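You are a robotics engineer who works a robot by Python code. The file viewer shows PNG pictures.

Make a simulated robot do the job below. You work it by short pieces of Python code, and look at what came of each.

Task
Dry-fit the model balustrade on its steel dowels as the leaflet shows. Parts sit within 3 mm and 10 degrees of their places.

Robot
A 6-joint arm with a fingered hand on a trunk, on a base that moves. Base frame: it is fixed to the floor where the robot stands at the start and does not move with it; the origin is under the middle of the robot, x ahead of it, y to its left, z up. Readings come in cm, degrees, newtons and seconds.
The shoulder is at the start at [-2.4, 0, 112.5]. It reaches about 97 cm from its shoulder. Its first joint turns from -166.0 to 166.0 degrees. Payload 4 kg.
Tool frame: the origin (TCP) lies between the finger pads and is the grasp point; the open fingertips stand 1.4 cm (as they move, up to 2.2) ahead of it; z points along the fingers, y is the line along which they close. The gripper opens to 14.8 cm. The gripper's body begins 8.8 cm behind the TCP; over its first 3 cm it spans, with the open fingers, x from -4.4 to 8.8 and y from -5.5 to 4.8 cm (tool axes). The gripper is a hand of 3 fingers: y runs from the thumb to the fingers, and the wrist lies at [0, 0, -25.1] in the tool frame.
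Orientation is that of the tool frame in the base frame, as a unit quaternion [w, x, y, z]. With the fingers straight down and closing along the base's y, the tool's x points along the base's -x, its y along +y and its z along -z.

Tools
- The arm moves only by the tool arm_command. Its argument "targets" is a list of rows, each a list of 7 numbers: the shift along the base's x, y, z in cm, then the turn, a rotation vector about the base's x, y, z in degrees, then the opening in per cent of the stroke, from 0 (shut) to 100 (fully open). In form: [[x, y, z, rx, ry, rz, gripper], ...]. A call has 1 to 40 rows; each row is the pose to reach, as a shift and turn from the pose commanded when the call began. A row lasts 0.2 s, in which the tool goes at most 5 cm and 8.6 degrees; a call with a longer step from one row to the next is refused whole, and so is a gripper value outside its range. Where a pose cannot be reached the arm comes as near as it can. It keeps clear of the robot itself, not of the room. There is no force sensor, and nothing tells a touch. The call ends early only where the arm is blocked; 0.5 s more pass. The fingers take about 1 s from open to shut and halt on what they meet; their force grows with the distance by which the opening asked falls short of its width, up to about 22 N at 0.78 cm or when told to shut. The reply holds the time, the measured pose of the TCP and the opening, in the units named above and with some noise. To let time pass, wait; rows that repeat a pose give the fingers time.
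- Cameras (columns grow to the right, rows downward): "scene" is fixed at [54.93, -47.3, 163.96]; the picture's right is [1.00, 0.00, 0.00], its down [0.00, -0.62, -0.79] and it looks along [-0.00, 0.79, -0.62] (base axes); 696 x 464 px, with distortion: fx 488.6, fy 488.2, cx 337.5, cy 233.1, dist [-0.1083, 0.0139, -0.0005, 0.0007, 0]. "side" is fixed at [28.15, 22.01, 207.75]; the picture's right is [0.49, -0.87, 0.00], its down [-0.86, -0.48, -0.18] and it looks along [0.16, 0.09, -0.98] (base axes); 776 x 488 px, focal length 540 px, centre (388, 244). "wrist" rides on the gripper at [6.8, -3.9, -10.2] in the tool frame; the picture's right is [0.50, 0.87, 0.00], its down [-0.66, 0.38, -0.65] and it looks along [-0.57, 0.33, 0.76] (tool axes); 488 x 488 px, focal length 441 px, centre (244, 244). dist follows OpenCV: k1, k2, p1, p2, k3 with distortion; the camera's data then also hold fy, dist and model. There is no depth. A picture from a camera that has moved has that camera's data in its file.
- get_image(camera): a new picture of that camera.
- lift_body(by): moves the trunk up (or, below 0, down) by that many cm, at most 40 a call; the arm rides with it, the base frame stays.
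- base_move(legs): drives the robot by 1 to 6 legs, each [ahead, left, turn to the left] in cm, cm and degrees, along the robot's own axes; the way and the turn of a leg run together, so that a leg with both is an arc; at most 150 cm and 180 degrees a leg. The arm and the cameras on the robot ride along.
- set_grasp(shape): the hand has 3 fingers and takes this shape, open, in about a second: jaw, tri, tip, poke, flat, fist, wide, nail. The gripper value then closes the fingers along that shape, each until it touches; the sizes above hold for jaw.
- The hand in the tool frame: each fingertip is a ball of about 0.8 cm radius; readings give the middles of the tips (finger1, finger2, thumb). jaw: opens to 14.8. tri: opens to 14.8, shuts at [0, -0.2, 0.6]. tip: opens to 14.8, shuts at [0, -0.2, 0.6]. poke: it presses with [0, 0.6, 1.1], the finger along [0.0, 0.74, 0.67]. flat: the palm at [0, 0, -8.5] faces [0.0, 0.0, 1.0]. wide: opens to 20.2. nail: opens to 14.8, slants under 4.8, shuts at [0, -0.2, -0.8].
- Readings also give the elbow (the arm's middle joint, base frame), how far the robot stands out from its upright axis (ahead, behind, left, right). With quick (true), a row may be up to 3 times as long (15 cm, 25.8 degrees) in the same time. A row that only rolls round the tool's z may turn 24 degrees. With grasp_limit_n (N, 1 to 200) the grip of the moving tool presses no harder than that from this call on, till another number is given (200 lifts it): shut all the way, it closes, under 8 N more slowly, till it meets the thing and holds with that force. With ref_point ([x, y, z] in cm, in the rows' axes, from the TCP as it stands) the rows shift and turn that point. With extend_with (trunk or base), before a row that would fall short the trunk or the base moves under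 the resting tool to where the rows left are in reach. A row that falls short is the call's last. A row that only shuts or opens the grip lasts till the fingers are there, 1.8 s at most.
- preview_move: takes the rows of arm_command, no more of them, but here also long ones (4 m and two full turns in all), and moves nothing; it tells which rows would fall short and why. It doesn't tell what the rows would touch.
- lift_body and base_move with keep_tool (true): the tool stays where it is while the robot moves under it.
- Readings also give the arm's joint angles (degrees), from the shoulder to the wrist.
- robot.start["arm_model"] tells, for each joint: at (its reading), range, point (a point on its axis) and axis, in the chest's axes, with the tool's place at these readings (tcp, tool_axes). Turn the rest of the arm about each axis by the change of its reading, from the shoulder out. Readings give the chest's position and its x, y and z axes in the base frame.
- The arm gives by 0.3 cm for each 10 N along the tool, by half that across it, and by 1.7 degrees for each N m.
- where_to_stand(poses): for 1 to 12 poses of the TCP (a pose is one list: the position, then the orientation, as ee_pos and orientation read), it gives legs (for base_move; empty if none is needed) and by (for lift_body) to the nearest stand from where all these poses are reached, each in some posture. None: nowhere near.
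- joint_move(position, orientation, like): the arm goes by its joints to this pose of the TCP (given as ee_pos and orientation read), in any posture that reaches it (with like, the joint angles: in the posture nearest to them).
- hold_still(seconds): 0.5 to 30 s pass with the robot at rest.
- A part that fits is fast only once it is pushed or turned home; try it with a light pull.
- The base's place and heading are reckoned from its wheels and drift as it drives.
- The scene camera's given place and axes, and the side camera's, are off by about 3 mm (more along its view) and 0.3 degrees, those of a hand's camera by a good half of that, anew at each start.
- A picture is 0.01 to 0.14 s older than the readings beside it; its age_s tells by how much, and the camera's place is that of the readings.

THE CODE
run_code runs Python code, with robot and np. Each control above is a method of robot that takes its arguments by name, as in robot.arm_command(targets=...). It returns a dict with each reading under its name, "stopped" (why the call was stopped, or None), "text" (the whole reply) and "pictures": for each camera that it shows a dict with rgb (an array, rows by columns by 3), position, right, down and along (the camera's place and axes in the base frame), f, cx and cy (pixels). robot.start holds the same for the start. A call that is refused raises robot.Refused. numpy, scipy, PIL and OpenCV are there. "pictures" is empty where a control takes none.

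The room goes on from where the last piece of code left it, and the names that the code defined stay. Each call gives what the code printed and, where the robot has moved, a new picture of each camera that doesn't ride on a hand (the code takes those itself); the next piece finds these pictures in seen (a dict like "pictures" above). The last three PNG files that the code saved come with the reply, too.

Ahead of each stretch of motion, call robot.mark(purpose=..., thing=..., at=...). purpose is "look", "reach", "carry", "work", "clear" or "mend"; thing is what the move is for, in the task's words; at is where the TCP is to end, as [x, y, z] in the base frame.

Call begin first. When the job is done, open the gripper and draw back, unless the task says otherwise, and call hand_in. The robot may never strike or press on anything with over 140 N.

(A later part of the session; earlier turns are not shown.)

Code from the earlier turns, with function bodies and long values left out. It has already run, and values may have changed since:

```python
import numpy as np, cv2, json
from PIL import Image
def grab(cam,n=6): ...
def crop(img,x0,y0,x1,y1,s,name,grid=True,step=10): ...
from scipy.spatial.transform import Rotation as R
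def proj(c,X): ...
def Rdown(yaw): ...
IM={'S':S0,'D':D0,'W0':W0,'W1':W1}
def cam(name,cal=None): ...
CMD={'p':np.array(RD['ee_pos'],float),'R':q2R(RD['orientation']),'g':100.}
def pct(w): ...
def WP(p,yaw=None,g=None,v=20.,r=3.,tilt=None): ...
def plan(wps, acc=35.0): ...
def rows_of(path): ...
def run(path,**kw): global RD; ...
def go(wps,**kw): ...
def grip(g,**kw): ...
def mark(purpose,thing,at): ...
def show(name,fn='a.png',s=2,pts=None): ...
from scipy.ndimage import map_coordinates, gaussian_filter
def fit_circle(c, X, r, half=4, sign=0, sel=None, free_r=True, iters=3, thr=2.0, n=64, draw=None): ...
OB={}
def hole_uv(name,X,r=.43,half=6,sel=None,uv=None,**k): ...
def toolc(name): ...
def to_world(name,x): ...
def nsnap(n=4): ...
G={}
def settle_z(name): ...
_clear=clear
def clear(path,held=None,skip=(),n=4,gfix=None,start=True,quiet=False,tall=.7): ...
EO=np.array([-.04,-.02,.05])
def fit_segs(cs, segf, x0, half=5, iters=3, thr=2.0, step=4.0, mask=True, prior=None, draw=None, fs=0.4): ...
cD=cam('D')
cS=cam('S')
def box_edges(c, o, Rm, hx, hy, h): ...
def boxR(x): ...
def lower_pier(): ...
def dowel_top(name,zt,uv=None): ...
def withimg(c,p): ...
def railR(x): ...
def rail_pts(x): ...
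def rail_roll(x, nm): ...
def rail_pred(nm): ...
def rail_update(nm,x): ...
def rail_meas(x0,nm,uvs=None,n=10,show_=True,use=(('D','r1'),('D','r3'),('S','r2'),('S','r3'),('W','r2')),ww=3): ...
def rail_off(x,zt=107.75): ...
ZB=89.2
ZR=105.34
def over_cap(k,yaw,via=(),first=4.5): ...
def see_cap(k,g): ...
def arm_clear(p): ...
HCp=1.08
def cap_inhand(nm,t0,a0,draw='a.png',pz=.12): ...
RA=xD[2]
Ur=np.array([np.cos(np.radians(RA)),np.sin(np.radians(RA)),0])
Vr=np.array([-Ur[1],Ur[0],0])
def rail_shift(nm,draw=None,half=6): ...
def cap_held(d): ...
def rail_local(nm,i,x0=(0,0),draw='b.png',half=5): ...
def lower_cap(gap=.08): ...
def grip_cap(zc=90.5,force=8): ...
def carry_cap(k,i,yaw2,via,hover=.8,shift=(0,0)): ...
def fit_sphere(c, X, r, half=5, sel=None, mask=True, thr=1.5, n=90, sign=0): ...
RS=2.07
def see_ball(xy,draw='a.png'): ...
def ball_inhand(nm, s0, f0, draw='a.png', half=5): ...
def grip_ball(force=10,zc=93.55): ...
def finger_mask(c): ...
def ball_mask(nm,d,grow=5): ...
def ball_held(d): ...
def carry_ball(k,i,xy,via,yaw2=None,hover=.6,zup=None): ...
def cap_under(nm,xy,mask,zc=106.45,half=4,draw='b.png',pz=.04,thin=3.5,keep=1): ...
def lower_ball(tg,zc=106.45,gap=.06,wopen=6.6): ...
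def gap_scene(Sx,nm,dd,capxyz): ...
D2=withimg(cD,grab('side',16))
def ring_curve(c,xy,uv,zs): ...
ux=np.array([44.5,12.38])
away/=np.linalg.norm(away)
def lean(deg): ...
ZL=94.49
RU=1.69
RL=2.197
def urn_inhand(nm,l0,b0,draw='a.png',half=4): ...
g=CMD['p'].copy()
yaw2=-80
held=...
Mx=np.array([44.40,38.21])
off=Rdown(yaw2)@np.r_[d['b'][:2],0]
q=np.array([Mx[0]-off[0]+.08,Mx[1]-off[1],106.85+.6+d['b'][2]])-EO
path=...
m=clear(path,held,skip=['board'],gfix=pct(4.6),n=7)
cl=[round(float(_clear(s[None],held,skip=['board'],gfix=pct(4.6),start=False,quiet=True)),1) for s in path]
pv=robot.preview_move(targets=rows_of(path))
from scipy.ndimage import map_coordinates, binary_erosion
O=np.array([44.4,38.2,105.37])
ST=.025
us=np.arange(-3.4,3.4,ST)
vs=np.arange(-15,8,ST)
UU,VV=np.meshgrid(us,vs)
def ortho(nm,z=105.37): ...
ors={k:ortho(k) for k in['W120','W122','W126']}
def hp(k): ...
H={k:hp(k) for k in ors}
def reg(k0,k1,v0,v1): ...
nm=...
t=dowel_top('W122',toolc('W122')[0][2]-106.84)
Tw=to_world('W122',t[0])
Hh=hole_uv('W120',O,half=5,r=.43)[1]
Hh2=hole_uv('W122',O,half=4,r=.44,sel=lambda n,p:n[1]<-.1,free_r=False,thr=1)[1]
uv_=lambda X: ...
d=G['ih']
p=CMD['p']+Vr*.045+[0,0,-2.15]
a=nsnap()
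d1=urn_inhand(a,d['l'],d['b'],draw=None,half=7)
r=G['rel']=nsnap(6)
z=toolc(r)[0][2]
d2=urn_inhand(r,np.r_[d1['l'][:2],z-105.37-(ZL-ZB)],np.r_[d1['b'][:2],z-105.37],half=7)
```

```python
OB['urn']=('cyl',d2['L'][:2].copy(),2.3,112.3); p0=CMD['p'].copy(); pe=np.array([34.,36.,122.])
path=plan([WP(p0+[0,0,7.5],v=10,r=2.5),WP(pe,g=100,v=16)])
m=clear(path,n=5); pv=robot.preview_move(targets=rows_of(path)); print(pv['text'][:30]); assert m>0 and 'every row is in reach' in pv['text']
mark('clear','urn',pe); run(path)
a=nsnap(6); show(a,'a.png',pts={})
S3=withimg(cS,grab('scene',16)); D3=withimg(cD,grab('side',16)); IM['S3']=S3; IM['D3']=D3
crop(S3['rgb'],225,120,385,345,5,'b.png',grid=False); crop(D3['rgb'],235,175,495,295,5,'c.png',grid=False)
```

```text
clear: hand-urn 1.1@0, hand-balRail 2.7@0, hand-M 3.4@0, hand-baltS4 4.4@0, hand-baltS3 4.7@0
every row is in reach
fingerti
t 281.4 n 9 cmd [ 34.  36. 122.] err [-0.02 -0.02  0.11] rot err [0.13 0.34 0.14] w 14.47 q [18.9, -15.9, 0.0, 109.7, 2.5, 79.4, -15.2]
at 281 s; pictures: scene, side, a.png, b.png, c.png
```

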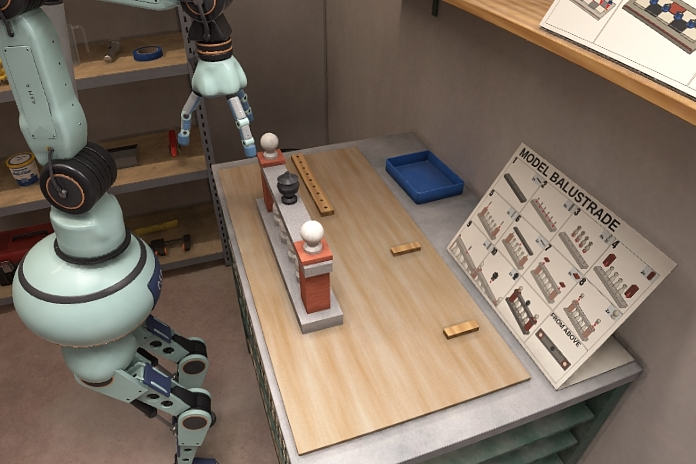

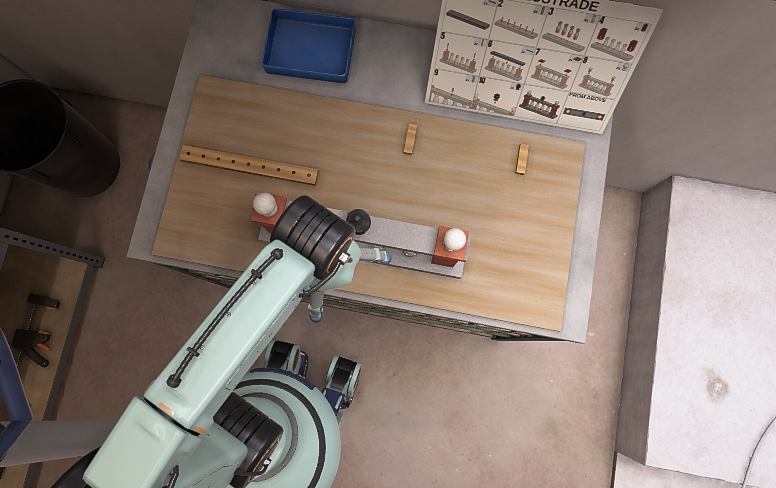

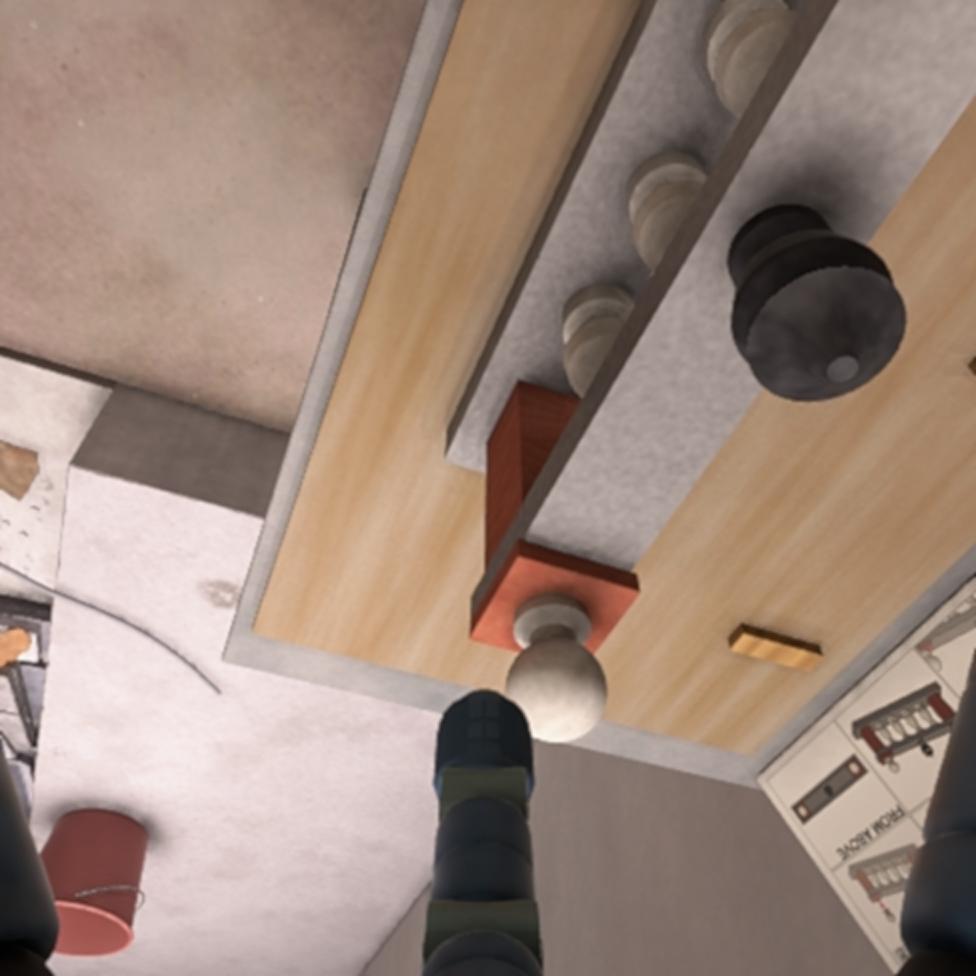

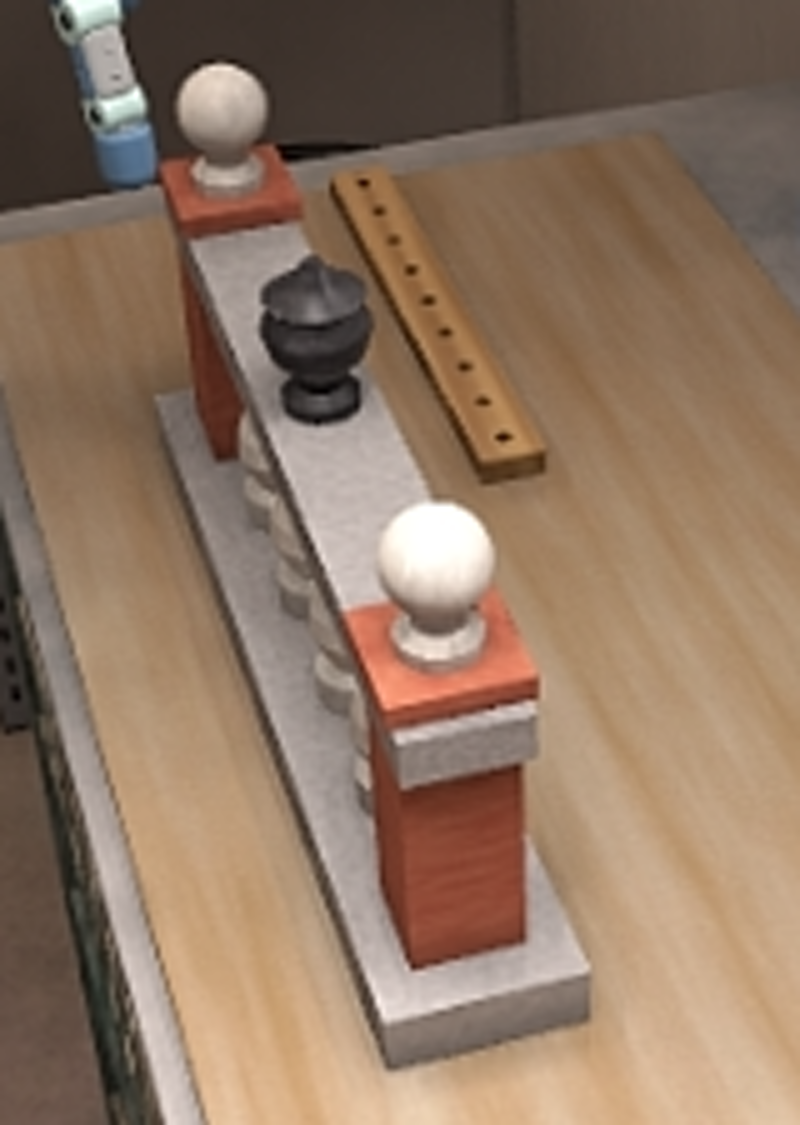

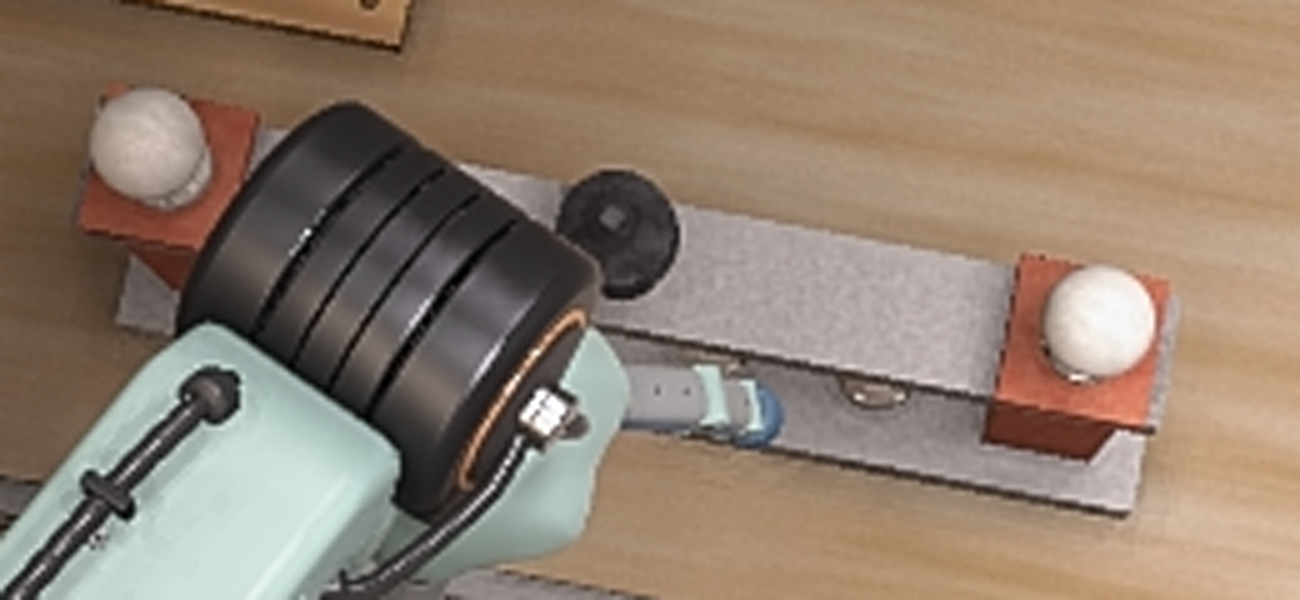

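```python
nm=a; c=cam(nm)
def segf(x):
    Rm=R.from_euler('z',RA+x[2],degrees=True).as_matrix(); P=lambda a,b,z:O+Rm@[a+x[0],b,z+x[1]]
    return [(P(2.6,1.5,0),P(2.6,6.,0)),(P(-2.6,-14,0),P(-2.6,6,0)),(P(2.6,-14.5,0),P(2.6,-8.5,0)),(P(-2.6,-14,-2.2),P(-2.6,6,-2.2))]
x,r_,n=fit_segs(c,segf,[0,0,0],half=4,step=2,mask=False,prior=[.5,.1,.3]); print('rail u,z,ang',x,r_,n); zr=105.37+x[1]
o=fit_circle(c,np.r_[O[:2],zr],RU,half=6,sign=1,sel=lambda n,p:n[1]<-.3 and n[0]<.6,free_r=False,thr=1); o2=fit_circle(c,np.r_[O[:2],zr+ZL-ZB],RL,half=6,free_r=False,thr=1)
print('urn foot',uv_(o[0])-[x[0],0],round(o[2],3),'lid',uv_(o2[0])-[x[0],0],round(o2[2],3))
# both balls: sphere over cap, from the two fixed cameras
for nme,xy in(('left',[38.87,54.98]),('right',[50.3,21.0]),):
    ds=[]
    for Sx in(S3,D2):
        d_,al,e,E=fit_sphere(Sx,np.r_[xy,110.35],RS,half=2.5,mask=False,sel=(lambda n,p:n[1]<.3) if Sx is S3 else None); ds.append(d_)
    t=np.linalg.lstsq(np.stack([ds[0],-ds[1]],1),D2['position']-S3['position'],rcond=None)[0]; print(nme,S3['position']+t[0]*ds[0],D2['position']+t[1]*ds[1])
s0=robot.start['pictures']['scene']['rgb']; Image.fromarray(np.hstack([s0[110:464,190:696],S3['rgb'][110:464,190:696]])).resize((1518,531),Image.BICUBIC).save('a.png')
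crop(D3['rgb'],425,40,640,135,6,'b.png',grid=False)
```

```text
rail u,z,ang [ 0.14 -0.15 -0.18] 0.16 [ 40 140  30 130]
urn foot [0.12 0.17] 0.005 lid [0.14 0.14] 0.007
left [ 38.94  54.87 110.48] [ 38.91  54.86 110.47]
right [ 50.3   20.86 110.61] [ 50.29  20.86 110.61]
at 281 s; pictures: a.png, b.png
```

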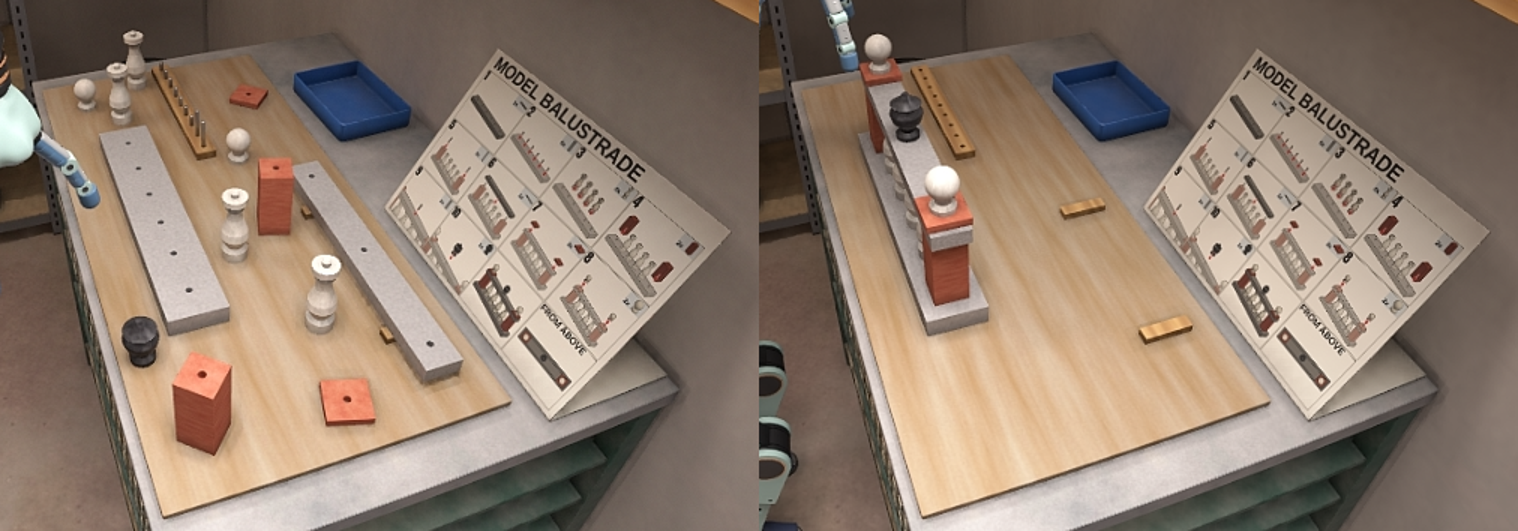

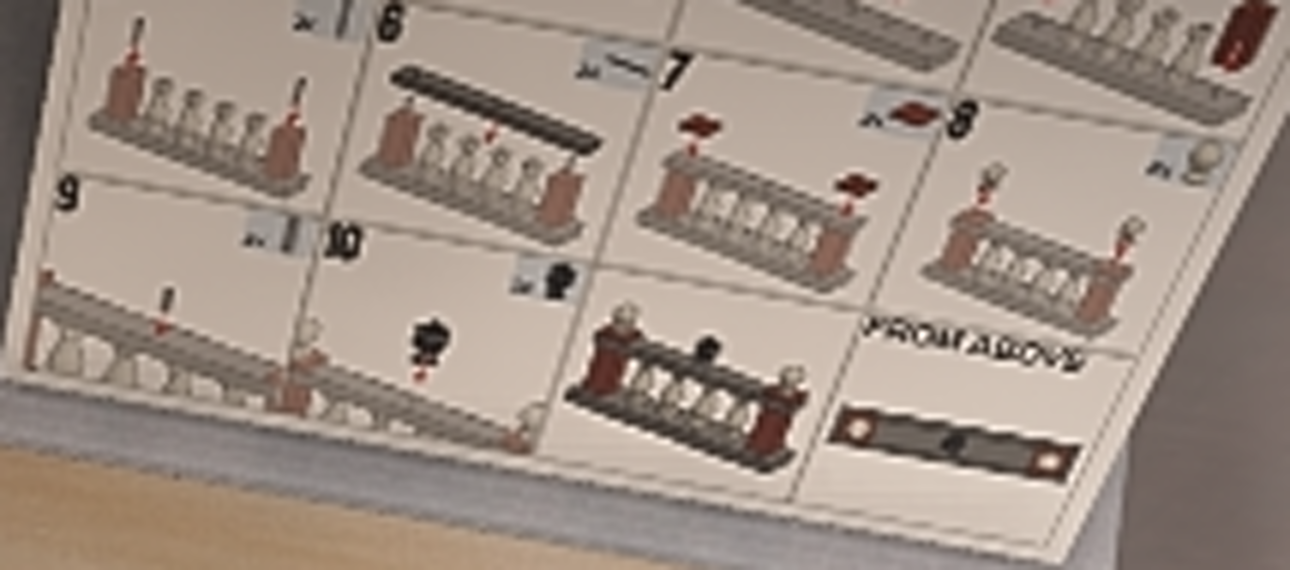

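Request:
hand_in()

```text
Handed in.
```

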